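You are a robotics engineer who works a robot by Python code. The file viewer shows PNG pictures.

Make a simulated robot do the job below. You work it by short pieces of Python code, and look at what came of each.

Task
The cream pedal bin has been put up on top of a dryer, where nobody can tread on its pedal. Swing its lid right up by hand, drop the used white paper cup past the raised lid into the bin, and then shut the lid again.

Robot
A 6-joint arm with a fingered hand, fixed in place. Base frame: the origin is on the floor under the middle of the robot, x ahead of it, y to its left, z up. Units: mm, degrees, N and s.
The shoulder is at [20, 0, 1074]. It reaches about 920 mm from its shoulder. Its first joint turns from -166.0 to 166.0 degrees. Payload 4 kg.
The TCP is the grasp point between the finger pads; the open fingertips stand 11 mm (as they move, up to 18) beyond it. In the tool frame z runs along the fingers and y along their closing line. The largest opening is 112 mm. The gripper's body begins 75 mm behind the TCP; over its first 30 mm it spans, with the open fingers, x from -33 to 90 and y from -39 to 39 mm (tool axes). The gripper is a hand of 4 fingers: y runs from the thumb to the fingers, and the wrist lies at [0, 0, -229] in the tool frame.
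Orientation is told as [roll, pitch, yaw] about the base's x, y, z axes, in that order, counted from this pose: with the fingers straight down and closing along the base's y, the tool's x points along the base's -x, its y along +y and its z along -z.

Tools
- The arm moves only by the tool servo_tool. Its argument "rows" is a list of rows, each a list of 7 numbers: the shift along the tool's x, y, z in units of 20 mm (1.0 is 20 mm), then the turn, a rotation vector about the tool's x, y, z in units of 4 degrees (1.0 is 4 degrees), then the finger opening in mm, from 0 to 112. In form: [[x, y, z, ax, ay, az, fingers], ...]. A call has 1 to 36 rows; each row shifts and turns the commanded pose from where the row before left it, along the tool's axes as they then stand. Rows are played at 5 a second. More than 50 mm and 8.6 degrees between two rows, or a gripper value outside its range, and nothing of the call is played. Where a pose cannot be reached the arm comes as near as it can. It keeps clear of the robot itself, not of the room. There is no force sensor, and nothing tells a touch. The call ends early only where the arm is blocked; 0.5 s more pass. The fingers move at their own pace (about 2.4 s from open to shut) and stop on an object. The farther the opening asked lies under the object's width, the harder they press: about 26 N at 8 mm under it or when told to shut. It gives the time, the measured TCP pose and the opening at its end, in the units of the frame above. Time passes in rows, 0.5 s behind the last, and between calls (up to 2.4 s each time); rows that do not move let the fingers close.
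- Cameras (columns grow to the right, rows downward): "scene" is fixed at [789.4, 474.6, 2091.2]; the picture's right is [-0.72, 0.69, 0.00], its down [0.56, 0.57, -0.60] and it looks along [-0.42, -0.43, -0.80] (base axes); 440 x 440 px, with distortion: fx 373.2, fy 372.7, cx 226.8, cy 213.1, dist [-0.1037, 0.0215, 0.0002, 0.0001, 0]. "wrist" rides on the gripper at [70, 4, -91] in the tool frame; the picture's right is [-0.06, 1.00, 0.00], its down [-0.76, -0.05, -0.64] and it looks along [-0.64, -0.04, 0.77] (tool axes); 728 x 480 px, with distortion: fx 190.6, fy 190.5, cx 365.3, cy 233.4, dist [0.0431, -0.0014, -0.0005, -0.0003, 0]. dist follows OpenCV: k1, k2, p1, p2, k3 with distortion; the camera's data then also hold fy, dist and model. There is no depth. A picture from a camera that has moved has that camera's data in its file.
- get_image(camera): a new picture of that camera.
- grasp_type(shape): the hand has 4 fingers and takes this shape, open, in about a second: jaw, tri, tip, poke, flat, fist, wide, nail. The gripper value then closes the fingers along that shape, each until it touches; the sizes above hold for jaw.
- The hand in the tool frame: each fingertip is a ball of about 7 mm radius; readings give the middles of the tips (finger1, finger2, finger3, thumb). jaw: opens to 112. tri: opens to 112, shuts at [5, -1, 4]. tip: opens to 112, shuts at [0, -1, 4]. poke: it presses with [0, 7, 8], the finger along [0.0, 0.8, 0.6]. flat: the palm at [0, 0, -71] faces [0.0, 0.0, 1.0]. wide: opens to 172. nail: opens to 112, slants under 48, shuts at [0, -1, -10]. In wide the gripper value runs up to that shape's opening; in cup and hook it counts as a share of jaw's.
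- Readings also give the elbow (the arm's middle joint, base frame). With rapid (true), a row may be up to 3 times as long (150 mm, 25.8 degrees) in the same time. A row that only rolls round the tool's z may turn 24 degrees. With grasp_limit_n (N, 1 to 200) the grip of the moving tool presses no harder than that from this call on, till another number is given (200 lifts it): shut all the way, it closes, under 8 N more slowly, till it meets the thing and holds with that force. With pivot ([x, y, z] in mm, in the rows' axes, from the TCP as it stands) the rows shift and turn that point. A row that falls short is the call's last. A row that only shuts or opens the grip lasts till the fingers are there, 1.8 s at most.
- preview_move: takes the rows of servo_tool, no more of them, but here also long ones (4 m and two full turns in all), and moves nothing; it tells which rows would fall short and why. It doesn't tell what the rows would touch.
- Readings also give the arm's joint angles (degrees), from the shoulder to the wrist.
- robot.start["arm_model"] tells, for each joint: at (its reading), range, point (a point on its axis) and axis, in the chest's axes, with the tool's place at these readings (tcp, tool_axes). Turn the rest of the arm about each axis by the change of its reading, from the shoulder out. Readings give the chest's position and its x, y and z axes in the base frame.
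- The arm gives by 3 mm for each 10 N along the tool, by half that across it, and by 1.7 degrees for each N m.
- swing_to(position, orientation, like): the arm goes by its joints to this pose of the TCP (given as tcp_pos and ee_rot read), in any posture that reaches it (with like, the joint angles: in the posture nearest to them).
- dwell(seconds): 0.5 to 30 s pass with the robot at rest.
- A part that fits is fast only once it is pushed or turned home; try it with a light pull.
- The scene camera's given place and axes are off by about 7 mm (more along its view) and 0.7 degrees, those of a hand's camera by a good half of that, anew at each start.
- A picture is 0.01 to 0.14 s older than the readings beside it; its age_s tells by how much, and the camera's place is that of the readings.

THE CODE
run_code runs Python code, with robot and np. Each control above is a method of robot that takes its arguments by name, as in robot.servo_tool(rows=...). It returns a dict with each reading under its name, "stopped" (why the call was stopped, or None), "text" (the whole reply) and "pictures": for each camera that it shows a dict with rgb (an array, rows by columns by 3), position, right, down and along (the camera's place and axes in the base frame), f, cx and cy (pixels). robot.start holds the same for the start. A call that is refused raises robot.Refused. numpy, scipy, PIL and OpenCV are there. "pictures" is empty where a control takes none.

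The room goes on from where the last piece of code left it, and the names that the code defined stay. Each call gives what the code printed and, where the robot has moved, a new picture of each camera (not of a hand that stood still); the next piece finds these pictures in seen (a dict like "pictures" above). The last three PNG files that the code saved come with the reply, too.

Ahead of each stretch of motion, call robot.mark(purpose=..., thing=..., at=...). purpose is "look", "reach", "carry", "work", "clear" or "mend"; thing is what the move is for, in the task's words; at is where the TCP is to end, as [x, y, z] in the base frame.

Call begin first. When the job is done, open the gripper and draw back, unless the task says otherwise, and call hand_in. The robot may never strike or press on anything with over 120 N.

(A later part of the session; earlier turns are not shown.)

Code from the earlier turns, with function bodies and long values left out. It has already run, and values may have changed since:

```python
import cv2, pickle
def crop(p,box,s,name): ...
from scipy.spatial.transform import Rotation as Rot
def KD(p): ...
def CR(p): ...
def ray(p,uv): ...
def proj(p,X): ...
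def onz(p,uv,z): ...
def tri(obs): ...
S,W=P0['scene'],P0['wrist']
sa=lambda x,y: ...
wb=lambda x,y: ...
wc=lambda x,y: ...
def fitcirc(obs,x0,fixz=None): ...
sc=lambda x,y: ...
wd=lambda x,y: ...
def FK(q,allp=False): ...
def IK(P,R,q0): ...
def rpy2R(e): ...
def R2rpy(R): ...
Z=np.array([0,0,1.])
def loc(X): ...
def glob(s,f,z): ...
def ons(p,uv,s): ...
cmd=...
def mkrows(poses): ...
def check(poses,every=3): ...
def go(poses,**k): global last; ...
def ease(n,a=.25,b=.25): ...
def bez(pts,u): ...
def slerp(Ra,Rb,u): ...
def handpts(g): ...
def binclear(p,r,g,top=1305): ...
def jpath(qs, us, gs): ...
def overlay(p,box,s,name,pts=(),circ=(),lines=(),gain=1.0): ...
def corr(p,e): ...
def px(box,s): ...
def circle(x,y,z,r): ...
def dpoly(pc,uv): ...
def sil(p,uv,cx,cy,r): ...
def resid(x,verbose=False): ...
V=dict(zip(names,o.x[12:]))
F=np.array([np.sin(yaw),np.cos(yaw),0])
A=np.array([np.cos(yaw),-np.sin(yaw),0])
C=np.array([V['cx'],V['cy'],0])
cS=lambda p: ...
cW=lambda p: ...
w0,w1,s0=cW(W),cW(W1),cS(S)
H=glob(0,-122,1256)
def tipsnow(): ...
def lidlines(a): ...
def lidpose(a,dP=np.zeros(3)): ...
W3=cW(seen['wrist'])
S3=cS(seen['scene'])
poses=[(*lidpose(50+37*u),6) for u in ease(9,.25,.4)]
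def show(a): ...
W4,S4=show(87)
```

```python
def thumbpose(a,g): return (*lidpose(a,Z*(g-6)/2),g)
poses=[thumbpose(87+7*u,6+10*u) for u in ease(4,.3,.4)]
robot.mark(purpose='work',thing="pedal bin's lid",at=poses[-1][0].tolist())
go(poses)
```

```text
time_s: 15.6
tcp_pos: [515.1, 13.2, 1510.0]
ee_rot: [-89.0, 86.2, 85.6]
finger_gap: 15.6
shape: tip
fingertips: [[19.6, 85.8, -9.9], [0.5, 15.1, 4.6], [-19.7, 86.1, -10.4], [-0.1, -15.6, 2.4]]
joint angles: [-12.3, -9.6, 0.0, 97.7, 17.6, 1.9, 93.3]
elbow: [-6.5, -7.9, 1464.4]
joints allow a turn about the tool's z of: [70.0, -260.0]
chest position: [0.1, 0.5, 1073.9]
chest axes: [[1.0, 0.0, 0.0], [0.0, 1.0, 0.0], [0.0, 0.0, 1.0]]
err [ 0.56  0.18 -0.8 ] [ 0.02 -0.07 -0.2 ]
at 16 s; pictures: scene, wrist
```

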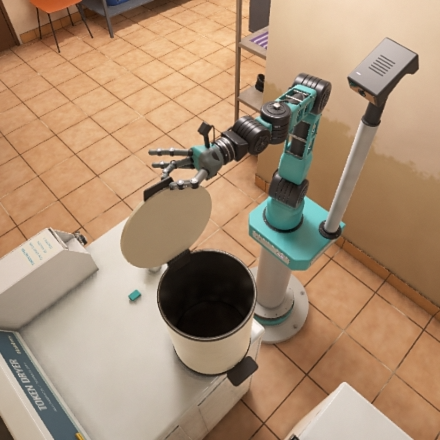

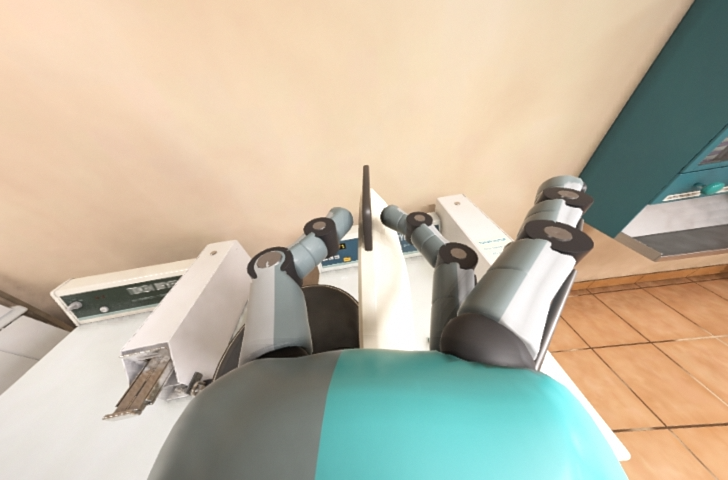

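```python
W5,S5=show(94)
def binshift(s):
    out=[]
    for box in [(185,325,255,350),(225,355,262,390)]:
        g=lambda p:cv2.cvtColor(p['rgb'],cv2.COLOR_RGB2GRAY)[box[1]:box[3],box[0]:box[2]].astype(np.float32)
        M=np.eye(2,3,dtype=np.float32);cv2.findTransformECC(g(S4),g(s),M,cv2.MOTION_TRANSLATION);out.append(M[:,2])
    return out
print(binshift(S5),binshift(S3))
```

```text
[array([-0.04, -0.08], dtype=float32), array([-0.01,  0.  ], dtype=float32)] [array([-0.18,  0.3 ], dtype=float32), array([-0.05,  0.04], dtype=float32)]
at 16 s; pictures: a.png, b.png
```

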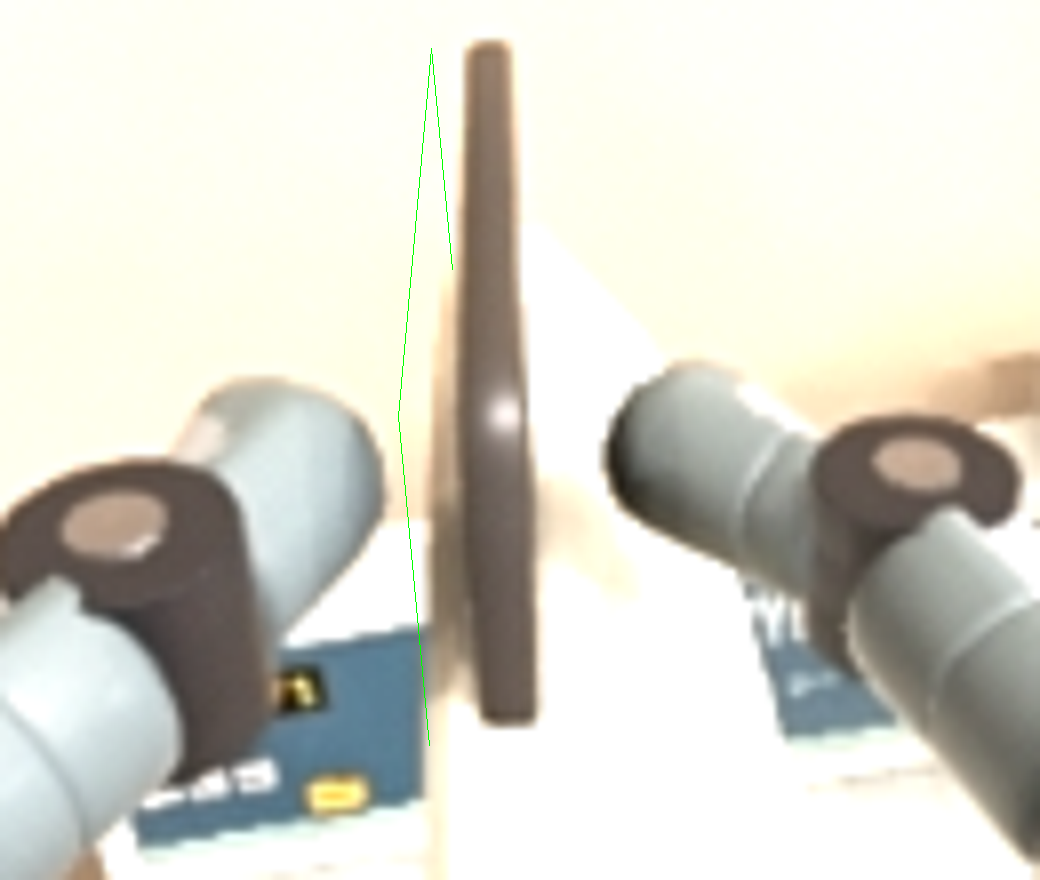

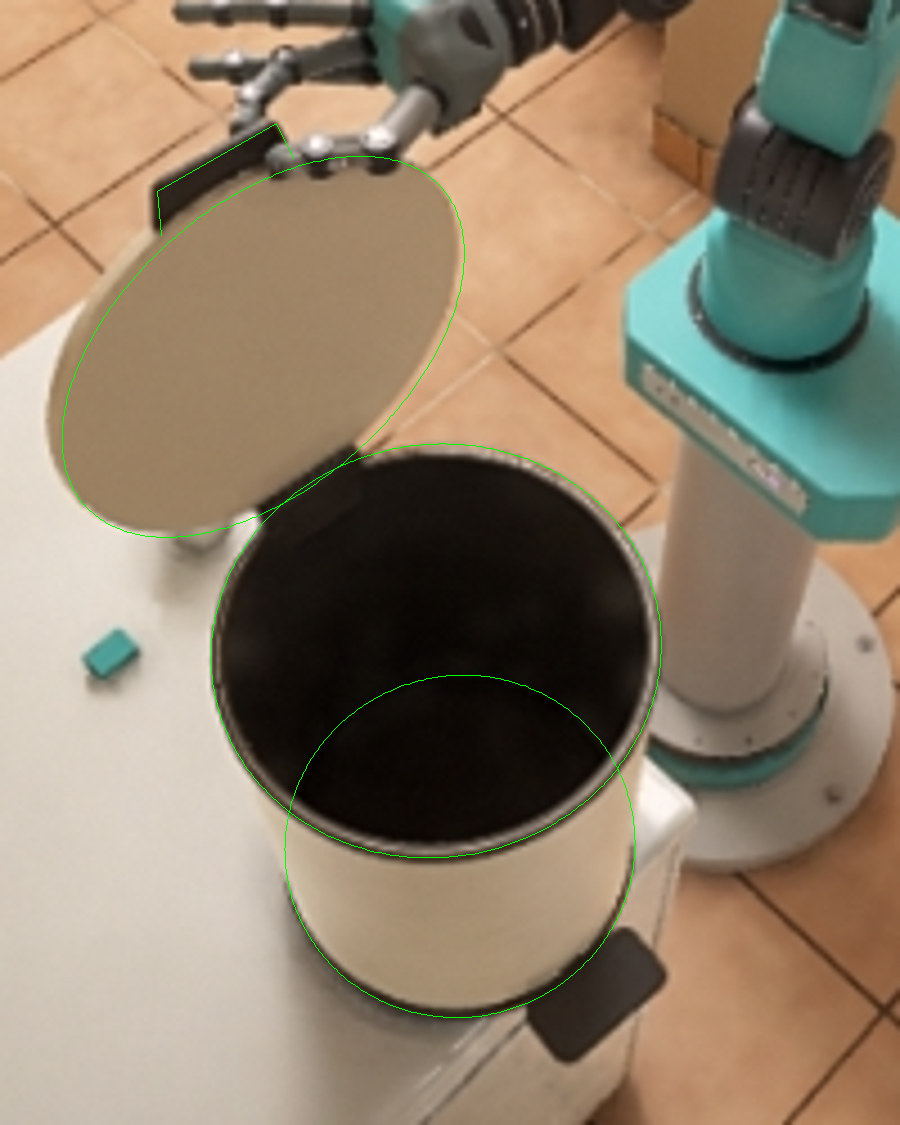

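```python
r=robot.get_image(camera='wrist');print(r['text'])
w=cW(r['pictures']['wrist'])
overlay(w,(305,160,435,270),8,'a.png',lines=lidlines(94)[:1]+lidlines(95)[:1]+lidlines(96)[:1],gain=1.0)
```

```text
taken
at 16 s; pictures: a.png
```

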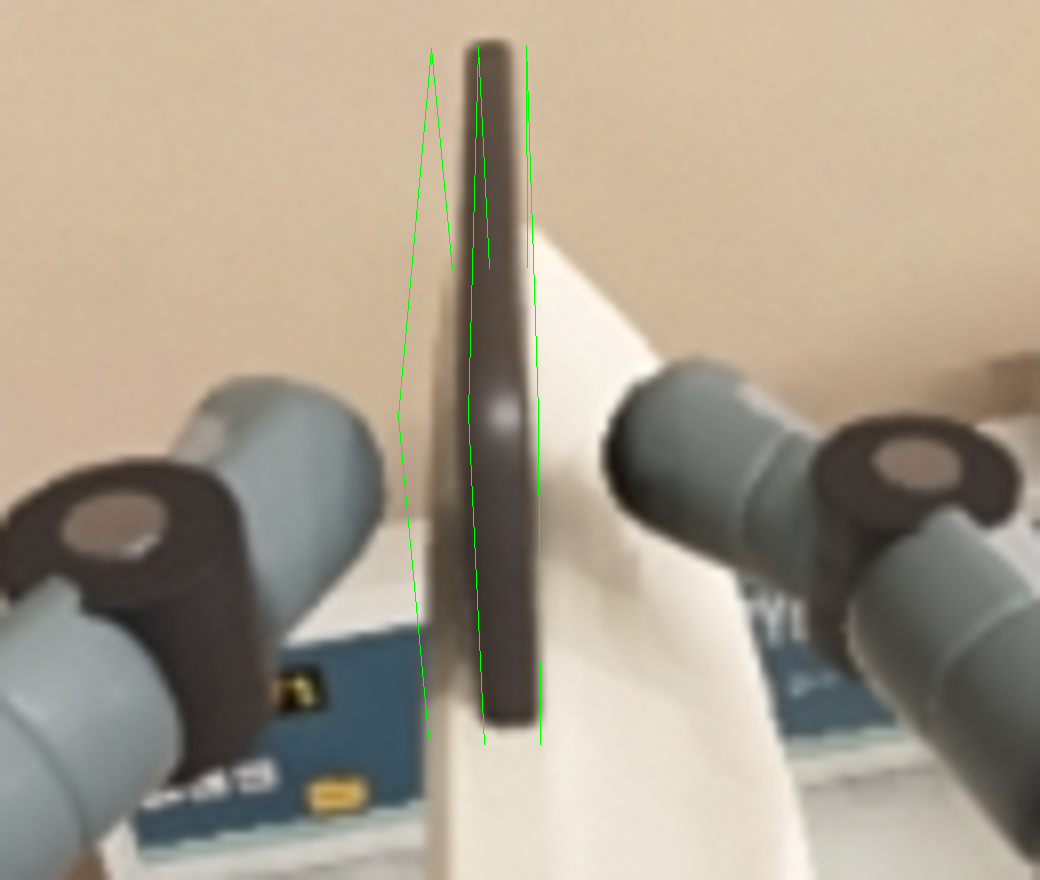

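```python
poses=[thumbpose(94+2.5*u,16) for u in (.45,.85,1)]
robot.mark(purpose='work',thing="pedal bin's lid",at=poses[-1][0].tolist())
go(poses)
```

```text
time_s: 16.7
tcp_pos: [514.9, 3.5, 1508.7]
ee_rot: [-88.9, 83.5, 86.0]
finger_gap: 16.3
shape: tip
fingertips: [[19.6, 85.8, -9.9], [0.5, 15.1, 4.6], [-19.7, 86.1, -10.4], [-0.6, -17.8, 3.4]]
joint angles: [-9.2, -10.1, 0.0, 98.4, 14.3, 1.7, 96.1]
elbow: [-12.7, -2.1, 1458.9]
joints allow a turn about the tool's z of: [70.0, -260.0]
chest position: [0.1, 0.6, 1073.9]
chest axes: [[1.0, 0.0, 0.0], [0.0, 1.0, -0.0001], [0.0, 0.0001, 1.0]]
err [ 1.41  1.52 -0.71] [ 0.31 -0.16 -0.  ]
at 17 s; pictures: scene, wrist
```

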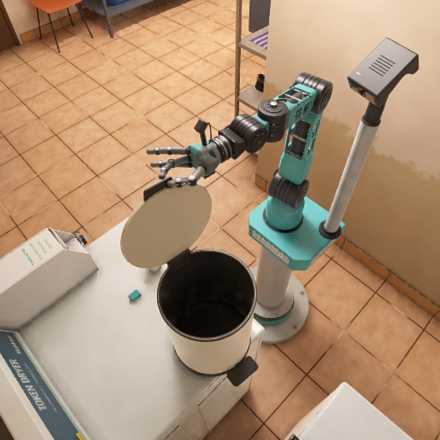

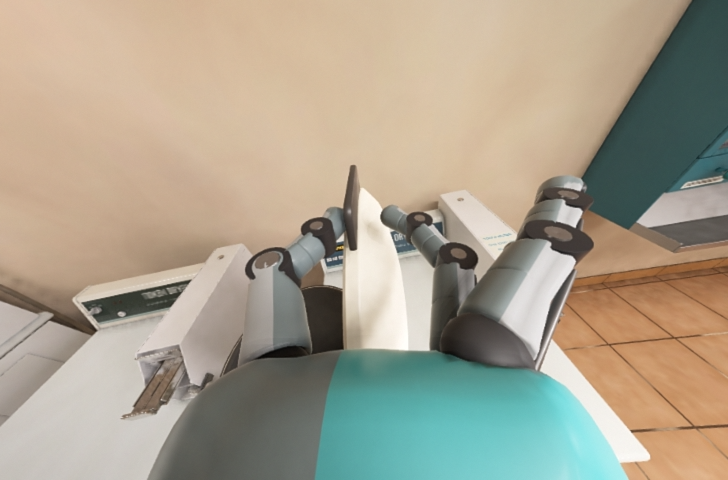

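```python
W6,S6=show(96.5)
overlay(W6,(305,160,435,270),8,'a.png',lines=lidlines(95)[:1]+lidlines(96)[:1]+lidlines(97)[:1]+lidlines(98)[:1],gain=1.0)
print(binshift(S6))
```

```text
[array([-0.  , -0.11], dtype=float32), array([-0.02,  0.  ], dtype=float32)]
at 17 s; pictures: b.png, a.png
```

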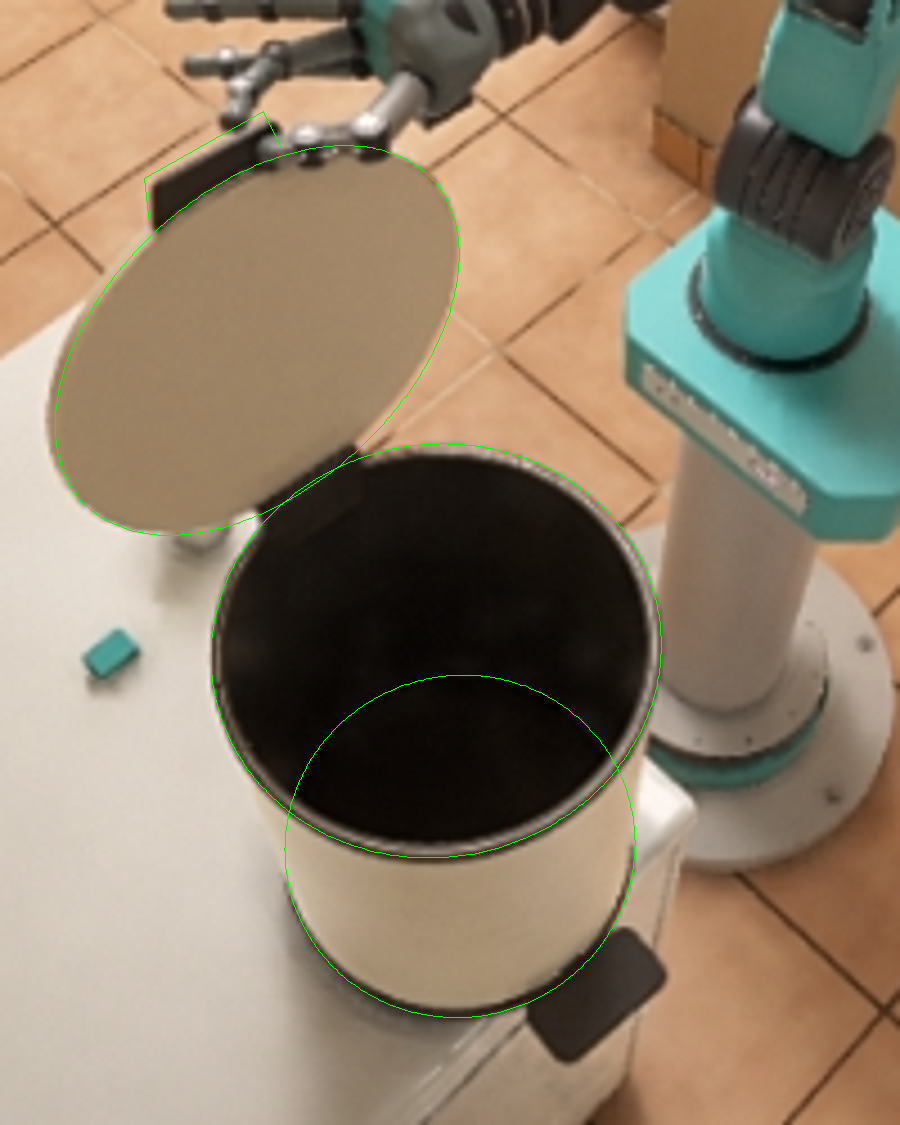

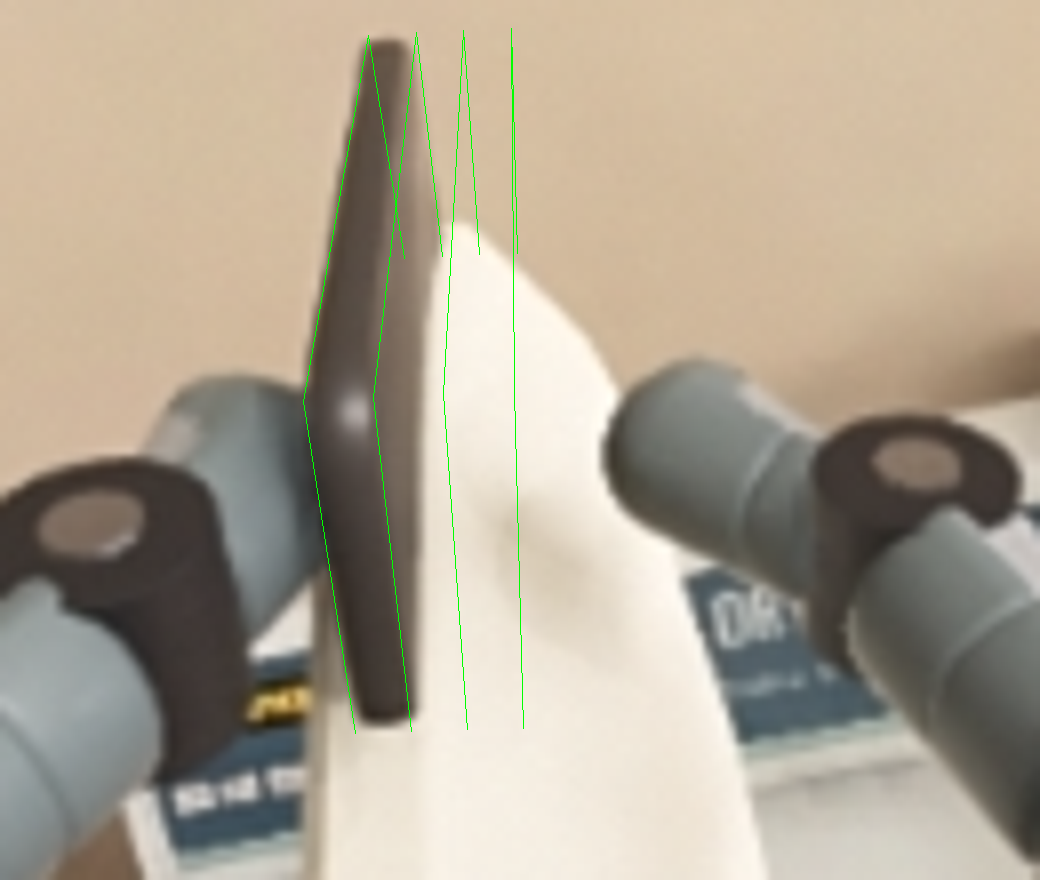

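```python
LA=95.3
Ql=Rot.from_rotvec(A*np.radians(LA)).as_matrix()
def lid_cloud():
    pts=[]
    for r_,z_ in [(123,1252),(123,1262),(112,1276),(100,1283),(80,1290),(55,1296),(25,1300),(100,1252),(70,1252),(40,1252)]:
        pts.append(circle(C[0],C[1],z_,r_)[::4])
    pts.append(np.array([glob(s_,f_,z_) for s_ in np.linspace(-34,34,12) for f_ in(125,134,143) for z_ in(1256,1261)]))
    return np.vstack(pts)
LC0=lid_cloud();LC=(LC0-H)@Ql.T+H
BC=np.vstack([circle(C[0],C[1],z_,123)[::3] for z_ in np.arange(910,1253,9.5)])
from scipy.spatial import cKDTree
TL,TB=cKDTree(LC),cKDTree(BC)
def handcloud(g,tip=False):
    h=g/2+7;pts=[]
    def chain(x,ch,r):
        for a,b in zip(ch,ch[1:]):
            for u in np.linspace(0,1,5): pts.append([x,*(np.array(a)*(1-u)+np.array(b)*u),r])
    for x in(-19,0,19):
        if tip and x: chain(x,[(85,-8),(30,-80)],9)
        else: chain(x,[(h,4),(h*.55+24,-30),(30,-80)],9)
    chain(0,[(-h,3),(-h*.55-24,-30),(-28,-80)],10)
    for z in(-90,-110,-130): pts.append([0,0,z,40])
    for z in(-160,-190): pts.append([0,0,z,45])
    pts.append([0,0,-229,58]);pts.append([72,4,-95,24])
    return np.array(pts,float)
def clear(poses,tip=False,cup=None,TLx=None):
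    q=cmd['q'];out=[]
    for p,r,g in poses:
        hc=handcloud(g,tip);X=p+hc[:,:3]@r.T;rad=hc[:,3]
        q,e=IK(p,r,q);J=FK(q,True)[2]
        X=np.vstack([X,[J[3]+(J[4]-J[3])*u for u in np.linspace(0,1,5)]]);rad=np.r_[rad,[58]*5]
        if cup is not None: X=np.vstack([X,p+cup[:,:3]@r.T]);rad=np.r_[rad,cup[:,3]]
        out.append((int(((TLx or TL).query(X)[0]-rad).min()),int((TB.query(X)[0]-rad).min())))
    print('lid',[a for a,b in out]);print('bin',[b for a,b in out])
def toolR(az,pitch):
    az,pt=np.radians([az,pitch]);z=np.array([np.cos(az)*np.cos(pt),np.sin(az)*np.cos(pt),-np.sin(pt)]);y=np.array([np.sin(az),-np.cos(az),0]);return np.c_[np.cross(y,z),y,z]
print('coin box',onz(s0,np.array([97,269.]),909),onz(s0,np.array([80,238.]),1000),onz(s0,np.array([80,238.]),1050),'wall',onz(s0,np.array([385,279.]),0))
U=np.array([V['ux'],V['uy'],966.]);Rc=toolR(-15,45);Pc=U-4*Rc[:,2]
Pa,Ra=cmd['P'].copy(),cmd['R'].copy()
def arclen(fun,n,a=.2,b=.25):
    uu=np.linspace(0,1,400);pp=np.array([fun(u) for u in uu]);s=np.r_[0,np.cumsum(np.linalg.norm(np.diff(pp,axis=0),axis=1))];print('length',s[-1])
    return np.interp(ease(n,a,b)*s[-1],s,uu)
ctrl=[Pa,Pa-150*A,np.array([330,-90,1440]),np.array([360,-150,1200]),Pc-130*Rc[:,2],Pc]
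us=arclen(lambda u:bez(ctrl,u),24,.2,.28)
sm=lambda u:(lambda t:t*t*(3-2*t))(np.clip(u,0,1))
poses=[(bez(ctrl,u),slerp(Ra,Rc,sm((u-.05)/.8)),112) for u in us]
check(poses,2);clear(poses)
```

```text
coin box [ 686.82 -312.13  909.  ] [ 670.77 -401.34 1000.  ] [ 676.32 -361.24 1050.  ] wall [-644.03  419.88    0.  ]
length 699.1743588313853
24 rows, max step 38.326312142516514 4.6373867868565455
0 [ 509.51    2.32 1509.39] 112 [-10. -11.   0.  99.  15.   2.  96.] 0.0 elbow [ -15.   -6. 1463.]
2 [ 477.68    2.63 1507.4 ] 112 [-12. -15.   0. 103.  17.   2.  96.] 0.0 elbow [ -45.  -13. 1459.]
4 [ 419.86  -11.99 1487.54] 112 [-11. -24.   0. 111.  17.   6.  95.] 0.0 elbow [-102.  -24. 1444.]
6 [ 380.48  -46.3  1432.94] 112 [  9. -30.   0. 118.  -2.  12.  96.] 0.0 elbow [-140.   25. 1429.]
8 [ 369.54  -78.92 1364.72] 112 [ 30. -29.   0. 124. -21.  15.  93.] 0.0 elbow [-116.   79. 1431.]
10 [ 373.96 -105.56 1293.07] 112 [ 34. -25.   0. 130. -21.  14.  88.] 0.0 elbow [ -86.   71. 1443.]
12 [ 388.4  -126.7  1220.86] 112 [ 31. -17.   0. 134. -16.   9.  84.] 0.0 elbow [ -47.   40. 1456.]
14 [ 411.12 -143.23 1149.58] 112 [ 28.  -7.   0. 137. -11.   2.  82.] 0.0 elbow [  13.    4. 1464.]
16 [ 442.06 -156.12 1080.69] 112 [ 25.   6.   0. 137.  -8.  -7.  82.] 0.0 elbow [  88.  -32. 1457.]
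18 [ 477.17 -165.87 1023.06] 112 [ 24.  17.   0. 135.  -7. -17.  82.] 0.0 elbow [ 159.  -62. 1434.]
20 [ 504.92 -172.61  987.5 ] 112 [ 23.  25.   0. 131.  -6. -21.  82.] 0.0 elbow [ 203.  -78. 1410.]
22 [ 520.04 -176.47  970.85] 112 [ 23.  29.   0. 129.  -6. -22.  82.] 0.0 elbow [ 223.  -84. 1397.]
23 [ 521.98 -176.99  968.83] 112 [ 23.  29.   0. 128.  -6. -22.  82.] 0.0 elbow [ 225.  -85. 1395.]
every row is in reach
fingertips at the last pose, as now bent (base frame): [[506.0, -261.0, 989.0], [522.0, -192.0, 965.0], [480.0, -254.0, 962.0], [529.0, -160.0, 966.0]]
lid [17, 26, 38, 37, 35, 32, 30, 37, 47, 61, 77, 96, 117, 139, 154, 164, 165, 167, 162, 157, 152, 149, 147, 146]
bin [228, 230, 234, 239, 236, 219, 198, 178, 159, 144, 135, 133, 136, 138, 138, 138, 137, 137, 137, 137, 139, 140, 141, 142]
at 17 s; pictures: scene, wrist
```

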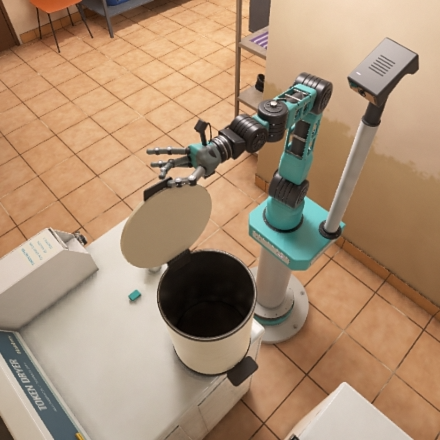

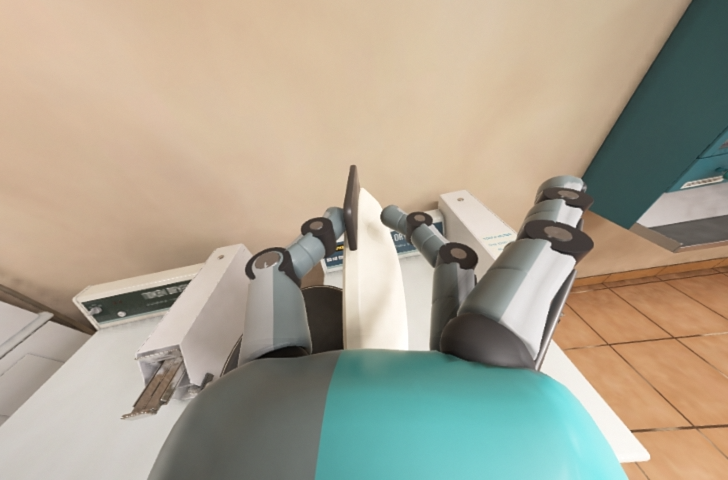

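```python
dRa=toolR(-5.4,0).T@Ra
def Rpath(u): return toolR(-5.4+(-18+5.4)*sm(u/.5),45*sm((u-.05)/.8))@slerp(dRa,np.eye(3),sm(u/.6))
Rc=toolR(-18,45);Pc=U-4*Rc[:,2]
ctrl=[Pa,Pa-150*A,np.array([330,-90,1440]),np.array([360,-145,1200]),Pc-130*Rc[:,2],Pc]
us=arclen(lambda u:bez(ctrl,u),24,.2,.28)
poses=[(bez(ctrl,u),Rpath(u),112) for u in us]
clear(poses)
pv=robot.preview_move(rows=mkrows(poses))['text'];print(pv)
assert 'every row is in reach' in pv
robot.mark(purpose='clear',thing="pedal bin's lid",at=Pa.tolist())
print(robot.grasp_type(shape='jaw')['text'])
robot.mark(purpose='reach',thing="used white paper cup",at=Pc.tolist())
go(poses)
```

```text
length 698.2509218095414
lid [17, 25, 38, 37, 32, 26, 24, 31, 42, 57, 75, 94, 115, 135, 148, 156, 156, 155, 150, 147, 142, 140, 138, 137]
bin [228, 230, 233, 238, 234, 216, 194, 172, 153, 138, 129, 129, 132, 134, 135, 135, 134, 134, 135, 136, 138, 140, 141, 141]
every row is in reach
fingertips at the last pose, as now bent (base frame): [[501.0, -260.0, 989.0], [521.0, -192.0, 965.0], [476.0, -252.0, 962.0], [530.0, -160.0, 965.0]]
time_s: 17.6
tcp_pos: [514.6, 3.5, 1507.8]
ee_rot: [-88.9, 83.5, 85.9]
finger_gap: 111.5
shape: jaw
fingertips: [[18.9, 63.8, 3.4], [-0.3, 61.2, 4.8], [-18.8, 62.5, 4.6], [-0.2, -60.9, 4.0]]
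joint angles: [-9.1, -10.1, 0.0, 98.4, 14.4, 1.8, 96.0]
elbow: [-12.7, -2.1, 1458.9]
chest position: [0.1, 0.5, 1073.9]
chest axes: [[1.0, 0.0, 0.0], [0.0, 1.0, 0.0], [0.0, 0.0, 1.0]]
time_s: 22.8
tcp_pos: [522.1, -176.3, 967.6]
ee_rot: [0.0, 44.9, 162.1]
finger_gap: 111.5
shape: jaw
fingertips: [[18.4, 62.7, 3.9], [0.3, 62.4, 5.2], [-18.8, 62.5, 4.6], [-0.6, -64.4, 3.0]]
joint angles: [20.1, 29.2, 0.0, 128.7, -1.5, -22.9, 87.9]
elbow: [230.7, -74.6, 1395.9]
joints allow a turn about the tool's z of: [80.0, -260.0]
chest position: [0.1, 0.5, 1073.9]
chest axes: [[1.0, 0.0, 0.0], [0.0, 1.0, 0.0], [0.0, 0.0, 1.0]]
err [ 0.08  0.54 -1.23] [ 0.07 -0.1  -0.07]
at 23 s; pictures: scene, wrist
```

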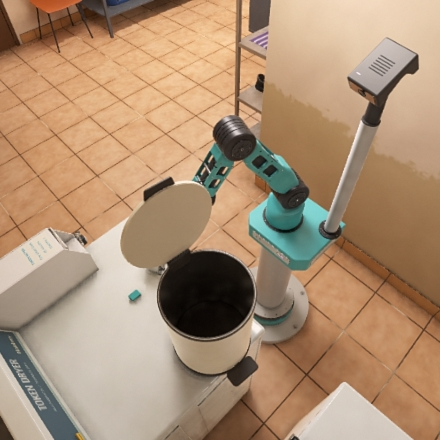

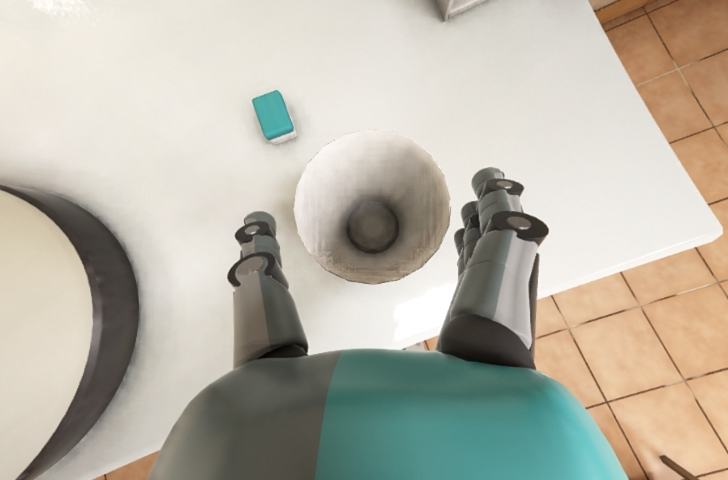

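```python
W7=cW(seen['wrist'])
crop(W7,(280,115,470,300),5,'a.png')
rim=[(372,130),(330,143),(303,172),(294,207),(303,244),(330,272),(372,284),(412,274),(440,246),(451,208),(441,169),(412,141)]
rim=[np.array(u,float) for u in rim]
w0=cW(W)
x,e=fitcirc([(W7,rim),(s0,[sc(155,340),sc(200,255),sc(310,205),sc(400,240),sc(438,320),sc(390,410),sc(290,458),sc(195,425)]),(w0,[wd(270,365),wd(340,365),wd(420,395),wd(470,470),wd(440,545),wd(360,570),wd(280,550)])],[524,-177,993,35]);print(x,e)
print('bottom',onz(W7,np.array([372.5,226]),915))
Pm=np.array(last['tcp_pos']);Rm=rpy2R(last['ee_rot'])
print('cup axis in tool',Rm.T@(np.array([x[0],x[1],965])-Pm))
```

```text
[ 522.68 -180.96  991.31   35.32] [ 0.  -0.3 -0.1  0.   0.2 -0.3 -0.3  0.5  0.2  0.3  0.2 -0.6 -0.1 -0.7
 -0.4 -0.6 -0.1  0.2  0.8  0.3 -1.7 -0.8  0.5  0.8  1.   1.2  0.7]
bottom [ 522.64 -181.23  915.  ]
cup axis in tool [-0.43  4.25  3.24]
at 23 s; pictures: a.png
```

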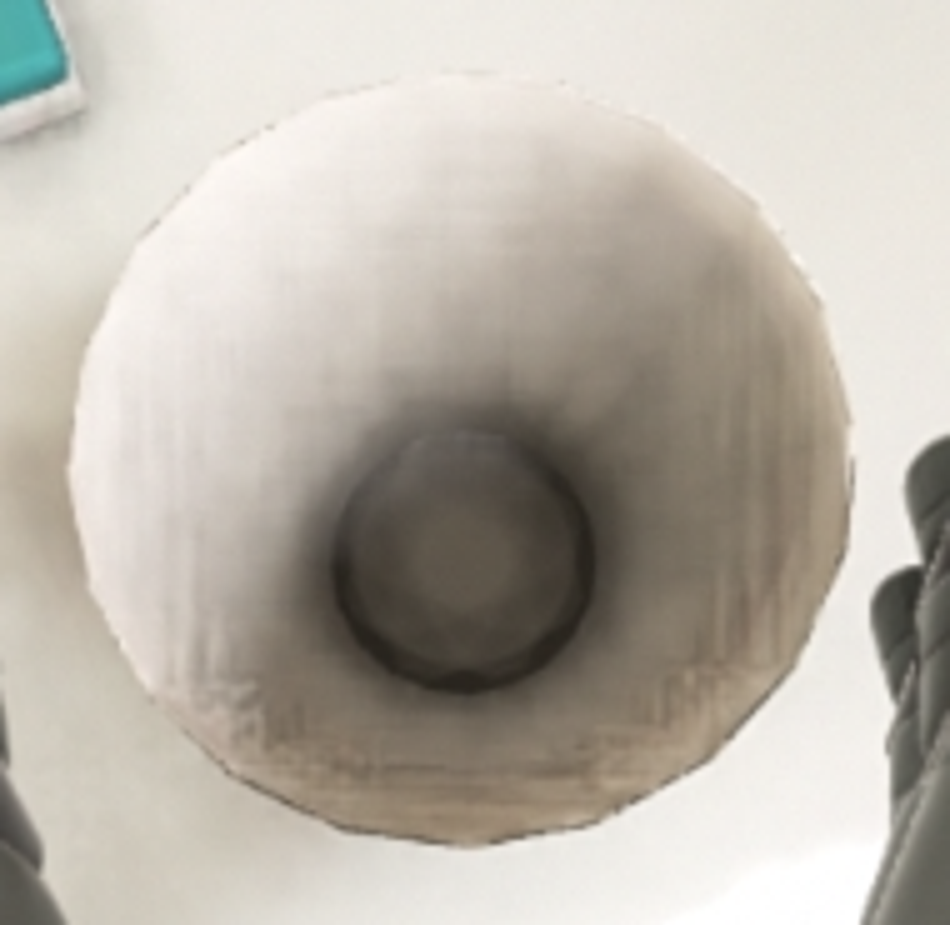

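```python
Pa,Ra=cmd['P'].copy(),cmd['R'].copy()
Pc=Pa+4.5*Ra[:,1]-2*Z
robot.mark(purpose='reach',thing="used white paper cup",at=Pc.tolist())
go([(Pa+(Pc-Pa)*.6,Ra,95),(Pc,Ra,80),(Pc,Ra,0)],grasp_limit_n=5)
```

```text
time_s: 25.2
tcp_pos: [520.4, -179.8, 966.1]
ee_rot: [0.0, 44.9, 162.1]
finger_gap: 57.4
shape: jaw
fingertips: [[19.2, 33.7, 3.6], [0.0, 32.9, 4.7], [-19.2, 27.8, 3.6], [-0.7, -42.3, 3.6]]
joint angles: [20.9, 29.5, 0.0, 128.6, -2.1, -23.1, 87.1]
elbow: [227.5, -81.9, 1394.2]
joints allow a turn about the tool's z of: [80.0, -260.0]
chest position: [0.1, 0.5, 1073.9]
chest axes: [[1.0, 0.0, 0.0], [0.0, 1.0, 0.0], [0.0, 0.0, 1.0]]
err [-0.23  1.32 -0.73] [ 0.07 -0.1  -0.07]
at 25 s; pictures: scene, wrist
```

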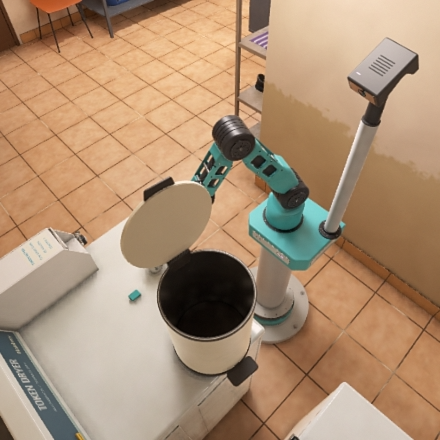

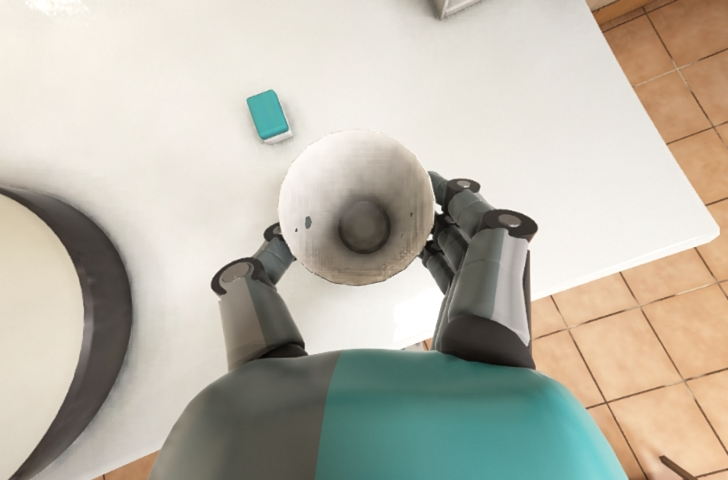

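```python
from scipy.interpolate import BSpline
def bsp(ctrl,k=3):
    ctrl=np.array(ctrl,float);n=len(ctrl);t=np.r_[[0]*k,np.linspace(0,1,n-k+1),[1]*k];return BSpline(t,ctrl,k)
Pa,Ra=cmd['P'].copy(),cmd['R'].copy()
cupc=np.array([[*(Ra.T@(np.array([522.7,-179,z_])-Pa)),r_] for z_,r_ in [(925,34),(950,33),(975,38)]])
Pd=np.array([555,172,1275.])
ctrl=[[*Pa,-18],[*(Pa+[0,0,70]),-18],[440,-165,1200,-19],[325,-90,1340,-16],[305,55,1365,6],[420,170,1370,13],[550,174,1370,12],[*Pd,12]]
sp=bsp(ctrl)
us=arclen(lambda u:sp(u)[:3],31,.18,.22)
poses=[(sp(u)[:3],toolR(sp(u)[3],45),0) for u in us]
check(poses,2);clear([(p,r,60) for p,r,g in poses],cup=cupc)
clear([(Pd,toolR(12,45),112)],tip=True)
```

```text
length 897.9110269861133
31 rows, max step 36.20209215370891 4.612660735396867
0 [ 520.6  -181.12  970.07] 0 [ 21.  29.   0. 128.  -2. -22.  87.] 0.0 elbow [ 226.  -80. 1396.]
2 [ 518.5  -180.68  995.92] 0 [ 21.  25.   0. 128.  -2. -18.  87.] 0.0 elbow [ 206.  -72. 1410.]
4 [ 506.65 -177.91 1046.31] 0 [ 21.  18.   0. 127.  -2. -10.  87.] 0.0 elbow [ 162.  -56. 1433.]
6 [ 479.95 -170.51 1111.96] 0 [ 22.   7.   0. 127.  -3.   1.  87.] 0.0 elbow [  99.  -32. 1455.]
8 [ 445.79 -158.51 1174.63] 0 [ 22.  -3.   0. 125.  -3.  13.  88.] 0.0 elbow [  36.   -7. 1464.]
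10 [ 407.75 -140.14 1233.37] 0 [ 22. -12.   0. 122.  -4.  25.  88.] 0.0 elbow [ -22.   17. 1462.]
12 [ 368.29 -111.44 1286.71] 0 [ 21. -20.   0. 118.  -4.  37.  89.] 0.0 elbow [ -73.   35. 1451.]
14 [ 333.7   -65.22 1329.6 ] 0 [ 13. -27.   0. 114.  -2.  48.  90.] 0.0 elbow [-117.   32. 1438.]
16 [ 318.83    0.51 1353.91] 0 [-15. -28.   0. 110.  21.  53.  86.] 0.0 elbow [-127.  -39. 1433.]
18 [ 336.21   69.3  1363.72] 0 [-34. -24.   0. 105.  34.  52.  83.] 0.0 elbow [ -80.  -68. 1445.]
20 [ 383.14  123.6  1367.83] 0 [-34. -15.   0.  98.  27.  51.  86.] 0.0 elbow [ -33.  -36. 1459.]
22 [ 447.11  156.7  1369.3 ] 0 [-30.  -5.   0.  89.  20.  50.  87.] 0.0 elbow [  23.    2. 1464.]
24 [ 514.31  170.53 1356.62] 0 [-25.   4.   0.  81.  14.  49.  88.] 0.0 elbow [  81.   28. 1459.]
26 [ 547.27  172.61 1316.6 ] 0 [-23.   8.   0.  84.  10.  43.  91.] 0.0 elbow [ 105.   36. 1453.]
28 [ 554.16  172.21 1285.58] 0 [-22.   9.   0.  89.   9.  37.  92.] 0.0 elbow [ 111.   36. 1452.]
30 [ 555.  172. 1275.] 0 [-22.   9.   0.  91.   8.  35.  92.] 0.0 elbow [ 112.   37. 1452.]
every row is in reach
fingertips at the last pose, as now bent (base frame): [[578.0, 142.0, 1285.0], [566.0, 141.0, 1271.0], [551.0, 143.0, 1258.0], [549.0, 214.0, 1272.0]]
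lid [141, 141, 140, 140, 136, 136, 130, 127, 130, 132, 123, 113, 105, 99, 88, 77, 66, 57, 51, 39, 42, 49, 56, 67, 74, 70, 64, 56, 52, 50, 49]
bin [160, 160, 160, 159, 159, 158, 158, 158, 158, 159, 160, 161, 162, 163, 157, 148, 135, 118, 97, 75, 56, 43, 43, 54, 67, 73, 72, 71, 68, 65, 64]
lid [37]
bin [40]
at 25 s; pictures: scene, wrist
```

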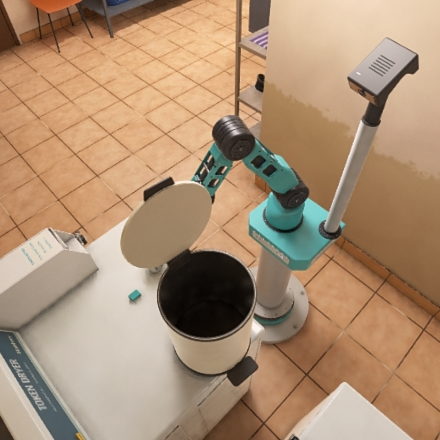

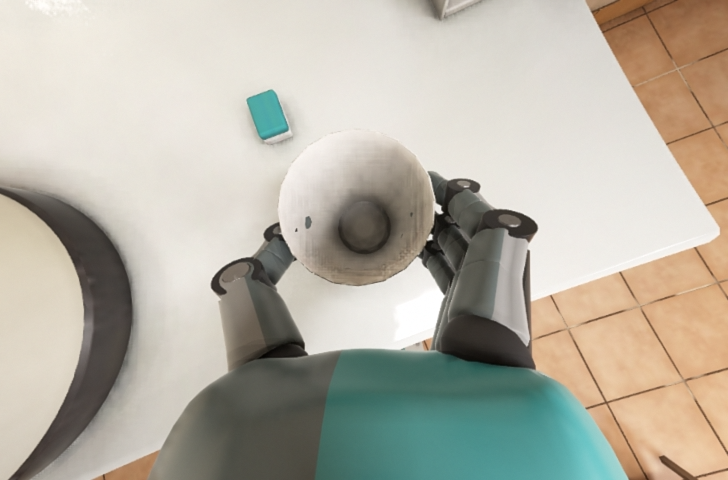

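```python
Pd=np.array([555,172,1264.])
ctrl=[Pa,Pa+[0,0,70],[440,-165,1200],[325,-90,1340],[300,55,1365],[420,172,1372],[550,174,1372],Pd]
sp=bsp(ctrl)
us=arclen(sp,31,.18,.22)
az=lambda p:np.degrees(np.arctan2(p[1],p[0]-20))
k=-18/az(Pa)
poses=[(sp(u),toolR(k*az(sp(u)),45),0) for u in us]
clear([(p,r,60) for p,r,g in poses],cup=cupc);clear([(Pd,poses[-1][1],112)],tip=True)
pv=robot.preview_move(rows=mkrows(poses))['text'];print(pv)
assert 'every row is in reach' in pv
robot.mark(purpose='carry',thing="used white paper cup",at=Pd.tolist())
go(poses)
```

```text
length 912.7789043067107
lid [141, 141, 140, 140, 136, 135, 129, 127, 130, 132, 122, 112, 105, 98, 87, 77, 67, 60, 50, 39, 45, 48, 58, 69, 65, 60, 48, 42, 38, 36, 36]
bin [160, 160, 160, 159, 159, 158, 158, 158, 158, 159, 160, 161, 163, 163, 157, 148, 134, 116, 95, 73, 54, 43, 46, 58, 69, 71, 71, 68, 64, 59, 57]
lid [36]
bin [37]
every row is in reach
fingertips at the last pose, as now bent (base frame): [[581.0, 144.0, 1274.0], [568.0, 142.0, 1260.0], [553.0, 143.0, 1247.0], [546.0, 213.0, 1261.0]]
time_s: 31.9
tcp_pos: [554.9, 171.6, 1261.7]
ee_rot: [0.2, 45.1, -163.9]
finger_gap: 50.1
shape: jaw
fingertips: [[19.3, 30.5, 3.8], [0.0, 30.0, 3.5], [-19.2, 25.5, 4.7], [-0.1, -37.0, 2.9]]
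joint angles: [-19.1, 9.1, 0.0, 93.3, 2.7, 32.4, 90.6]
elbow: [112.0, 31.2, 1449.9]
joints allow a turn about the tool's z of: [80.0, -260.0]
chest position: [0.1, 0.5, 1073.9]
chest axes: [[1.0, 0.0, 0.0], [0.0, 1.0, 0.0], [0.0, 0.0, 1.0]]
err [-0.1 -0.4 -2.3] [-0.22  0.1   0.02]
at 32 s; pictures: scene, wrist
```

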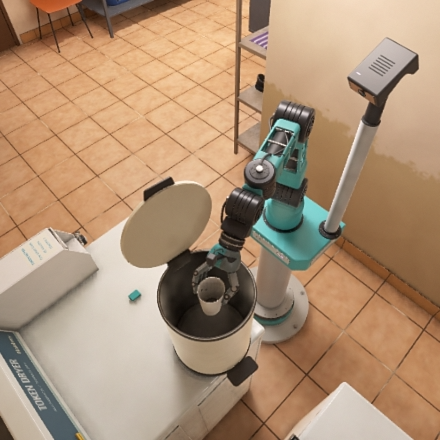

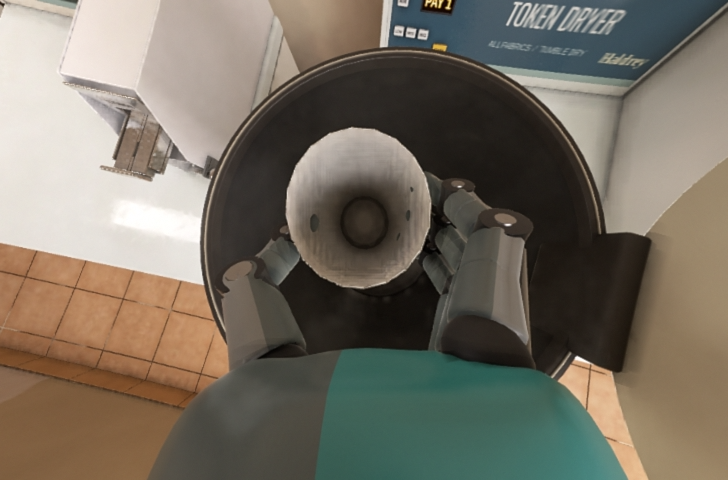

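```python
robot.mark(purpose='clear',thing="used white paper cup",at=Pd.tolist())
last=robot.grasp_type(shape='tip');print(last['text'])
```

```text
time_s: 32.8
tcp_pos: [554.7, 171.5, 1262.0]
ee_rot: [0.2, 45.1, -163.9]
finger_gap: 109.6
shape: tip
fingertips: [[19.1, 81.1, -5.4], [0.2, 61.1, 4.6], [-19.1, 82.5, -7.2], [0.3, -61.3, 4.1]]
joint angles: [-19.1, 9.1, 0.0, 93.3, 2.7, 32.5, 90.6]
elbow: [112.0, 31.2, 1449.9]
chest position: [0.1, 0.5, 1073.9]
chest axes: [[1.0, 0.0, 0.0], [0.0, 1.0, 0.0], [0.0, 0.0, 1.0]]
at 33 s; pictures: scene, wrist
```

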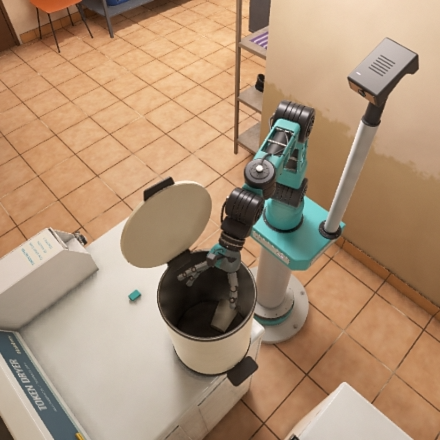

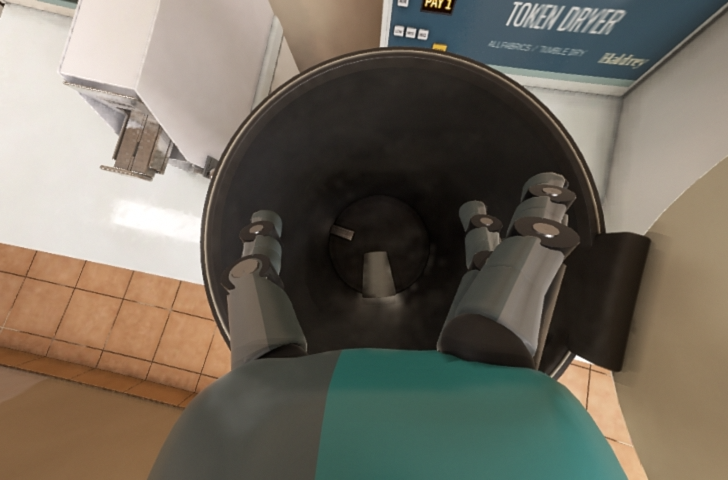

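```python
Pa,Ra=cmd['P'].copy(),cmd['R'].copy()
Pt,Rt=lidpose(LA)
ctrl=[Pa,Pa+[-15,0,90],[450,150,1470],Pt-135*A+35*F+5*Z,Pt-100*A,Pt-45*A,Pt]
sp=bsp(ctrl)
us=arclen(sp,22,.2,.35)
poses=[(sp(u),slerp(Ra,Rt,sm((u-.05)/.65)),112+(36-112)*min(1,u/.55)-14*sm((u-.75)/.25)) for u in us]
check(poses,2);clear(poses,tip=True)
```

```text
length 474.53651210056705
22 rows, max step 29.739893453933952 10.68876729848264
0 [ 554.43  171.99 1267.33] 112 [-19.   9.   0.  92.   2.  34.  91.] 0.0 elbow [ 112.   32. 1452.]
2 [ 548.71  171.57 1293.76] 108 [-19.   8.   0.  89.   3.  38.  90.] 0.0 elbow [ 105.   30. 1454.]
4 [ 531.58  168.4  1343.62] 101 [-20.   6.   0.  82.   4.  47.  90.] 0.0 elbow [  92.   26. 1457.]
6 [ 503.51  160.07 1395.3 ] 91 [-22.   2.   0.  78.  10.  52.  88.] 0.0 elbow [  66.   19. 1461.]
8 [ 468.5   144.58 1440.72] 80 [-27.  -4.   0.  79.  20.  50.  83.] 0.0 elbow [  29.    4. 1464.]
10 [ 431.77  117.44 1478.55] 66 [-35. -12.   0.  85.  33.  41.  80.] 0.0 elbow [ -14.  -24. 1462.]
12 [ 401.64   74.28 1505.19] 46 [-44. -20.   0.  97.  46.  21.  82.] 0.0 elbow [ -50.  -67. 1452.]
14 [ 421.39   27.55 1511.52] 36 [-30. -21.   0. 106.  36.   4.  92.] 0.0 elbow [ -73.  -55. 1449.]
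16 [ 466.43   17.22 1510.66] 27 [-18. -16.   0. 103.  24.   3.  94.] 0.0 elbow [ -49.  -23. 1457.]
18 [ 497.15   13.88 1510.6 ] 23 [-14. -12.   0. 100.  19.   2.  95.] 0.0 elbow [ -23.  -11. 1462.]
20 [ 512.54   12.41 1510.6 ] 22 [-12. -10.   0.  98.  18.   2.  95.] 0.0 elbow [ -10.   -7. 1463.]
21 [ 514.46   12.22 1510.6 ] 22 [-12. -10.   0.  98.  18.   2.  95.] 0.0 elbow [  -8.   -6. 1463.]
every row is in reach
fingertips at the last pose, as now bent (base frame): [[497.0, -73.0, 1521.0], [515.0, -50.0, 1504.0], [499.0, -68.0, 1483.0], [525.0, 76.0, 1516.0]]
lid [37, 38, 38, 39, 38, 36, 31, 26, 18, 6, 13, 37, 55, 60, 48, 34, 22, 14, 6, 4, 4, 4]
bin [38, 42, 51, 65, 85, 107, 128, 149, 169, 190, 211, 231, 246, 256, 251, 243, 237, 232, 229, 228, 227, 227]
at 33 s; pictures: scene, wrist
```

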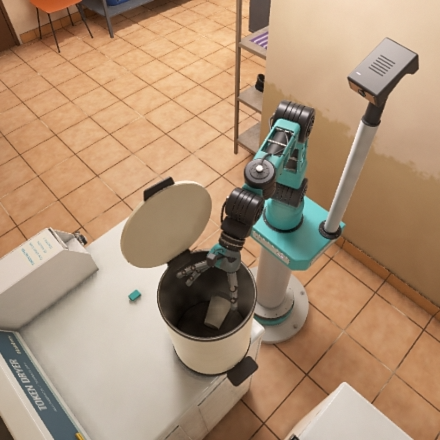

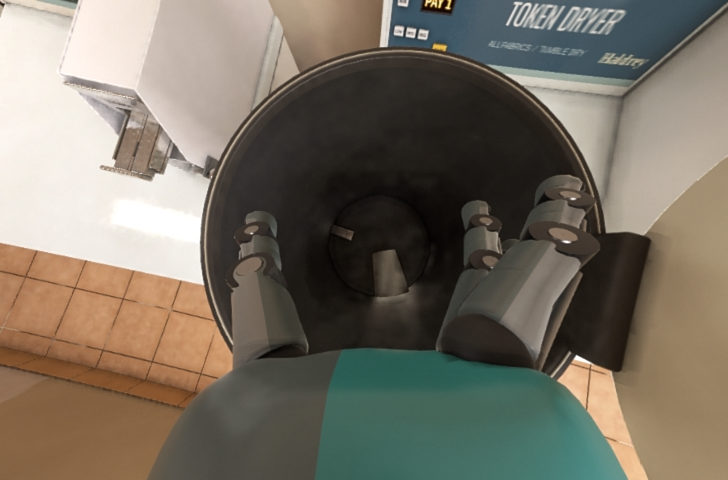

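```python
ctrl=[Pa,Pa+[-10,3,100],[440,170,1505],Pt-135*A+45*F+15*Z,Pt-100*A,Pt-45*A,Pt]
sp=bsp(ctrl)
us=arclen(sp,23,.2,.35)
ts=(np.arange(23)+1)/23
poses=[(sp(u),slerp(Ra,Rt,sm((t-.03)/.72)),112+(36-112)*min(1,t/.55)-14*sm((t-.65)/.35)) for u,t in zip(us,ts)]
check(poses,2);clear(poses,tip=True)
```

```text
length 503.14893844389536
23 rows, max step 30.164462713929897 4.581504300660789
0 [ 554.66  172.1  1267.26] 106 [-19.   9.   0.  92.   2.  34.  91.] 0.0 elbow [ 112.   32. 1452.]
2 [ 550.77  172.73 1293.19] 94 [-20.   7.   0.  91.   5.  34.  91.] 0.0 elbow [ 101.   30. 1455.]
4 [ 537.11  172.98 1343.26] 82 [-24.   4.   0.  89.  12.  35.  90.] 0.0 elbow [  78.   26. 1459.]
6 [ 512.02  170.64 1398.01] 70 [-31.  -1.   0.  88.  23.  33.  89.] 0.0 elbow [  49.   17. 1463.]
8 [ 478.69  163.19 1447.65] 58 [-40.  -5.   0.  89.  36.  27.  86.] 0.0 elbow [  22.    2. 1464.]
10 [ 440.54  144.34 1490.05] 46 [-49. -10.   0.  90.  50.  21.  84.] 0.0 elbow [   1.  -22. 1463.]
12 [ 406.76  103.14 1516.34] 36 [-54. -16.   0.  95.  58.  13.  84.] 0.0 elbow [ -21.  -57. 1458.]
14 [ 403.61   45.67 1517.31] 36 [-42. -22.   0. 103.  46.   8.  88.] 0.0 elbow [ -63.  -73. 1448.]
16 [ 447.55   20.55 1511.26] 34 [-22. -19.   0. 105.  27.   4.  93.] 0.0 elbow [ -62.  -33. 1454.]
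18 [ 484.62   15.16 1510.64] 29 [-15. -14.   0. 101.  21.   2.  94.] 0.0 elbow [ -34.  -15. 1460.]
20 [ 507.     12.93 1510.6 ] 24 [-13. -11.   0.  99.  18.   2.  95.] 0.0 elbow [ -15.   -8. 1463.]
22 [ 514.46   12.22 1510.6 ] 22 [-12. -10.   0.  98.  18.   2.  95.] 0.0 elbow [  -8.   -6. 1463.]
every row is in reach
fingertips at the last pose, as now bent (base frame): [[497.0, -73.0, 1521.0], [515.0, -50.0, 1504.0], [499.0, -68.0, 1483.0], [525.0, 76.0, 1516.0]]
lid [37, 38, 39, 41, 43, 43, 42, 41, 37, 30, 28, 40, 57, 70, 62, 47, 33, 22, 16, 8, 5, 5, 4]
bin [40, 44, 51, 65, 86, 108, 129, 150, 171, 192, 213, 232, 248, 260, 261, 252, 242, 236, 232, 229, 228, 227, 227]
at 33 s; pictures: scene, wrist
```

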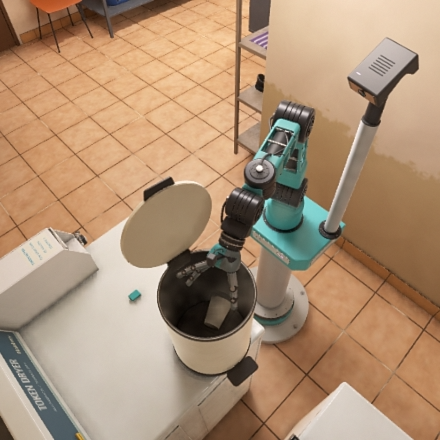

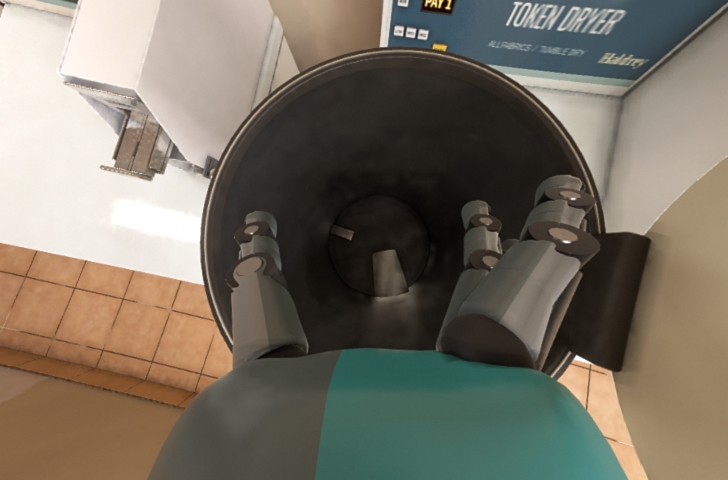

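```python
poses=[(p+Z*1.0*t,r,max(g,26)) for (p,r,g),t in zip(poses,ts)]
Pe=poses[-1][0]
poses[-1]=(Pe,Rt,21);poses+=[(Pe,Rt,13),(Pe,Rt,6)]
robot.mark(purpose='reach',thing="pedal bin's lid",at=Pe.tolist())
go(poses,grasp_limit_n=10)
```

```text
time_s: 40.1
tcp_pos: [516.2, 12.5, 1509.8]
ee_rot: [-86.3, 84.7, 88.5]
finger_gap: 7.4
shape: tip
fingertips: [[19.2, 79.3, -4.4], [0.2, 5.1, 1.8], [-18.5, 78.5, -5.4], [-0.1, -10.3, 2.3]]
joint angles: [-12.2, -9.4, 0.0, 97.5, 17.4, 2.2, 94.7]
elbow: [-4.0, -7.2, 1465.1]
joints allow a turn about the tool's z of: [70.0, -260.0]
chest position: [0.1, 0.5, 1073.9]
chest axes: [[1.0, 0.0, 0.0], [0.0, 1.0, 0.0], [0.0, 0.0, 1.0]]
err [ 1.74  0.28 -1.8 ] [ 0.2  -0.36 -0.01]
at 40 s; pictures: scene, wrist
```

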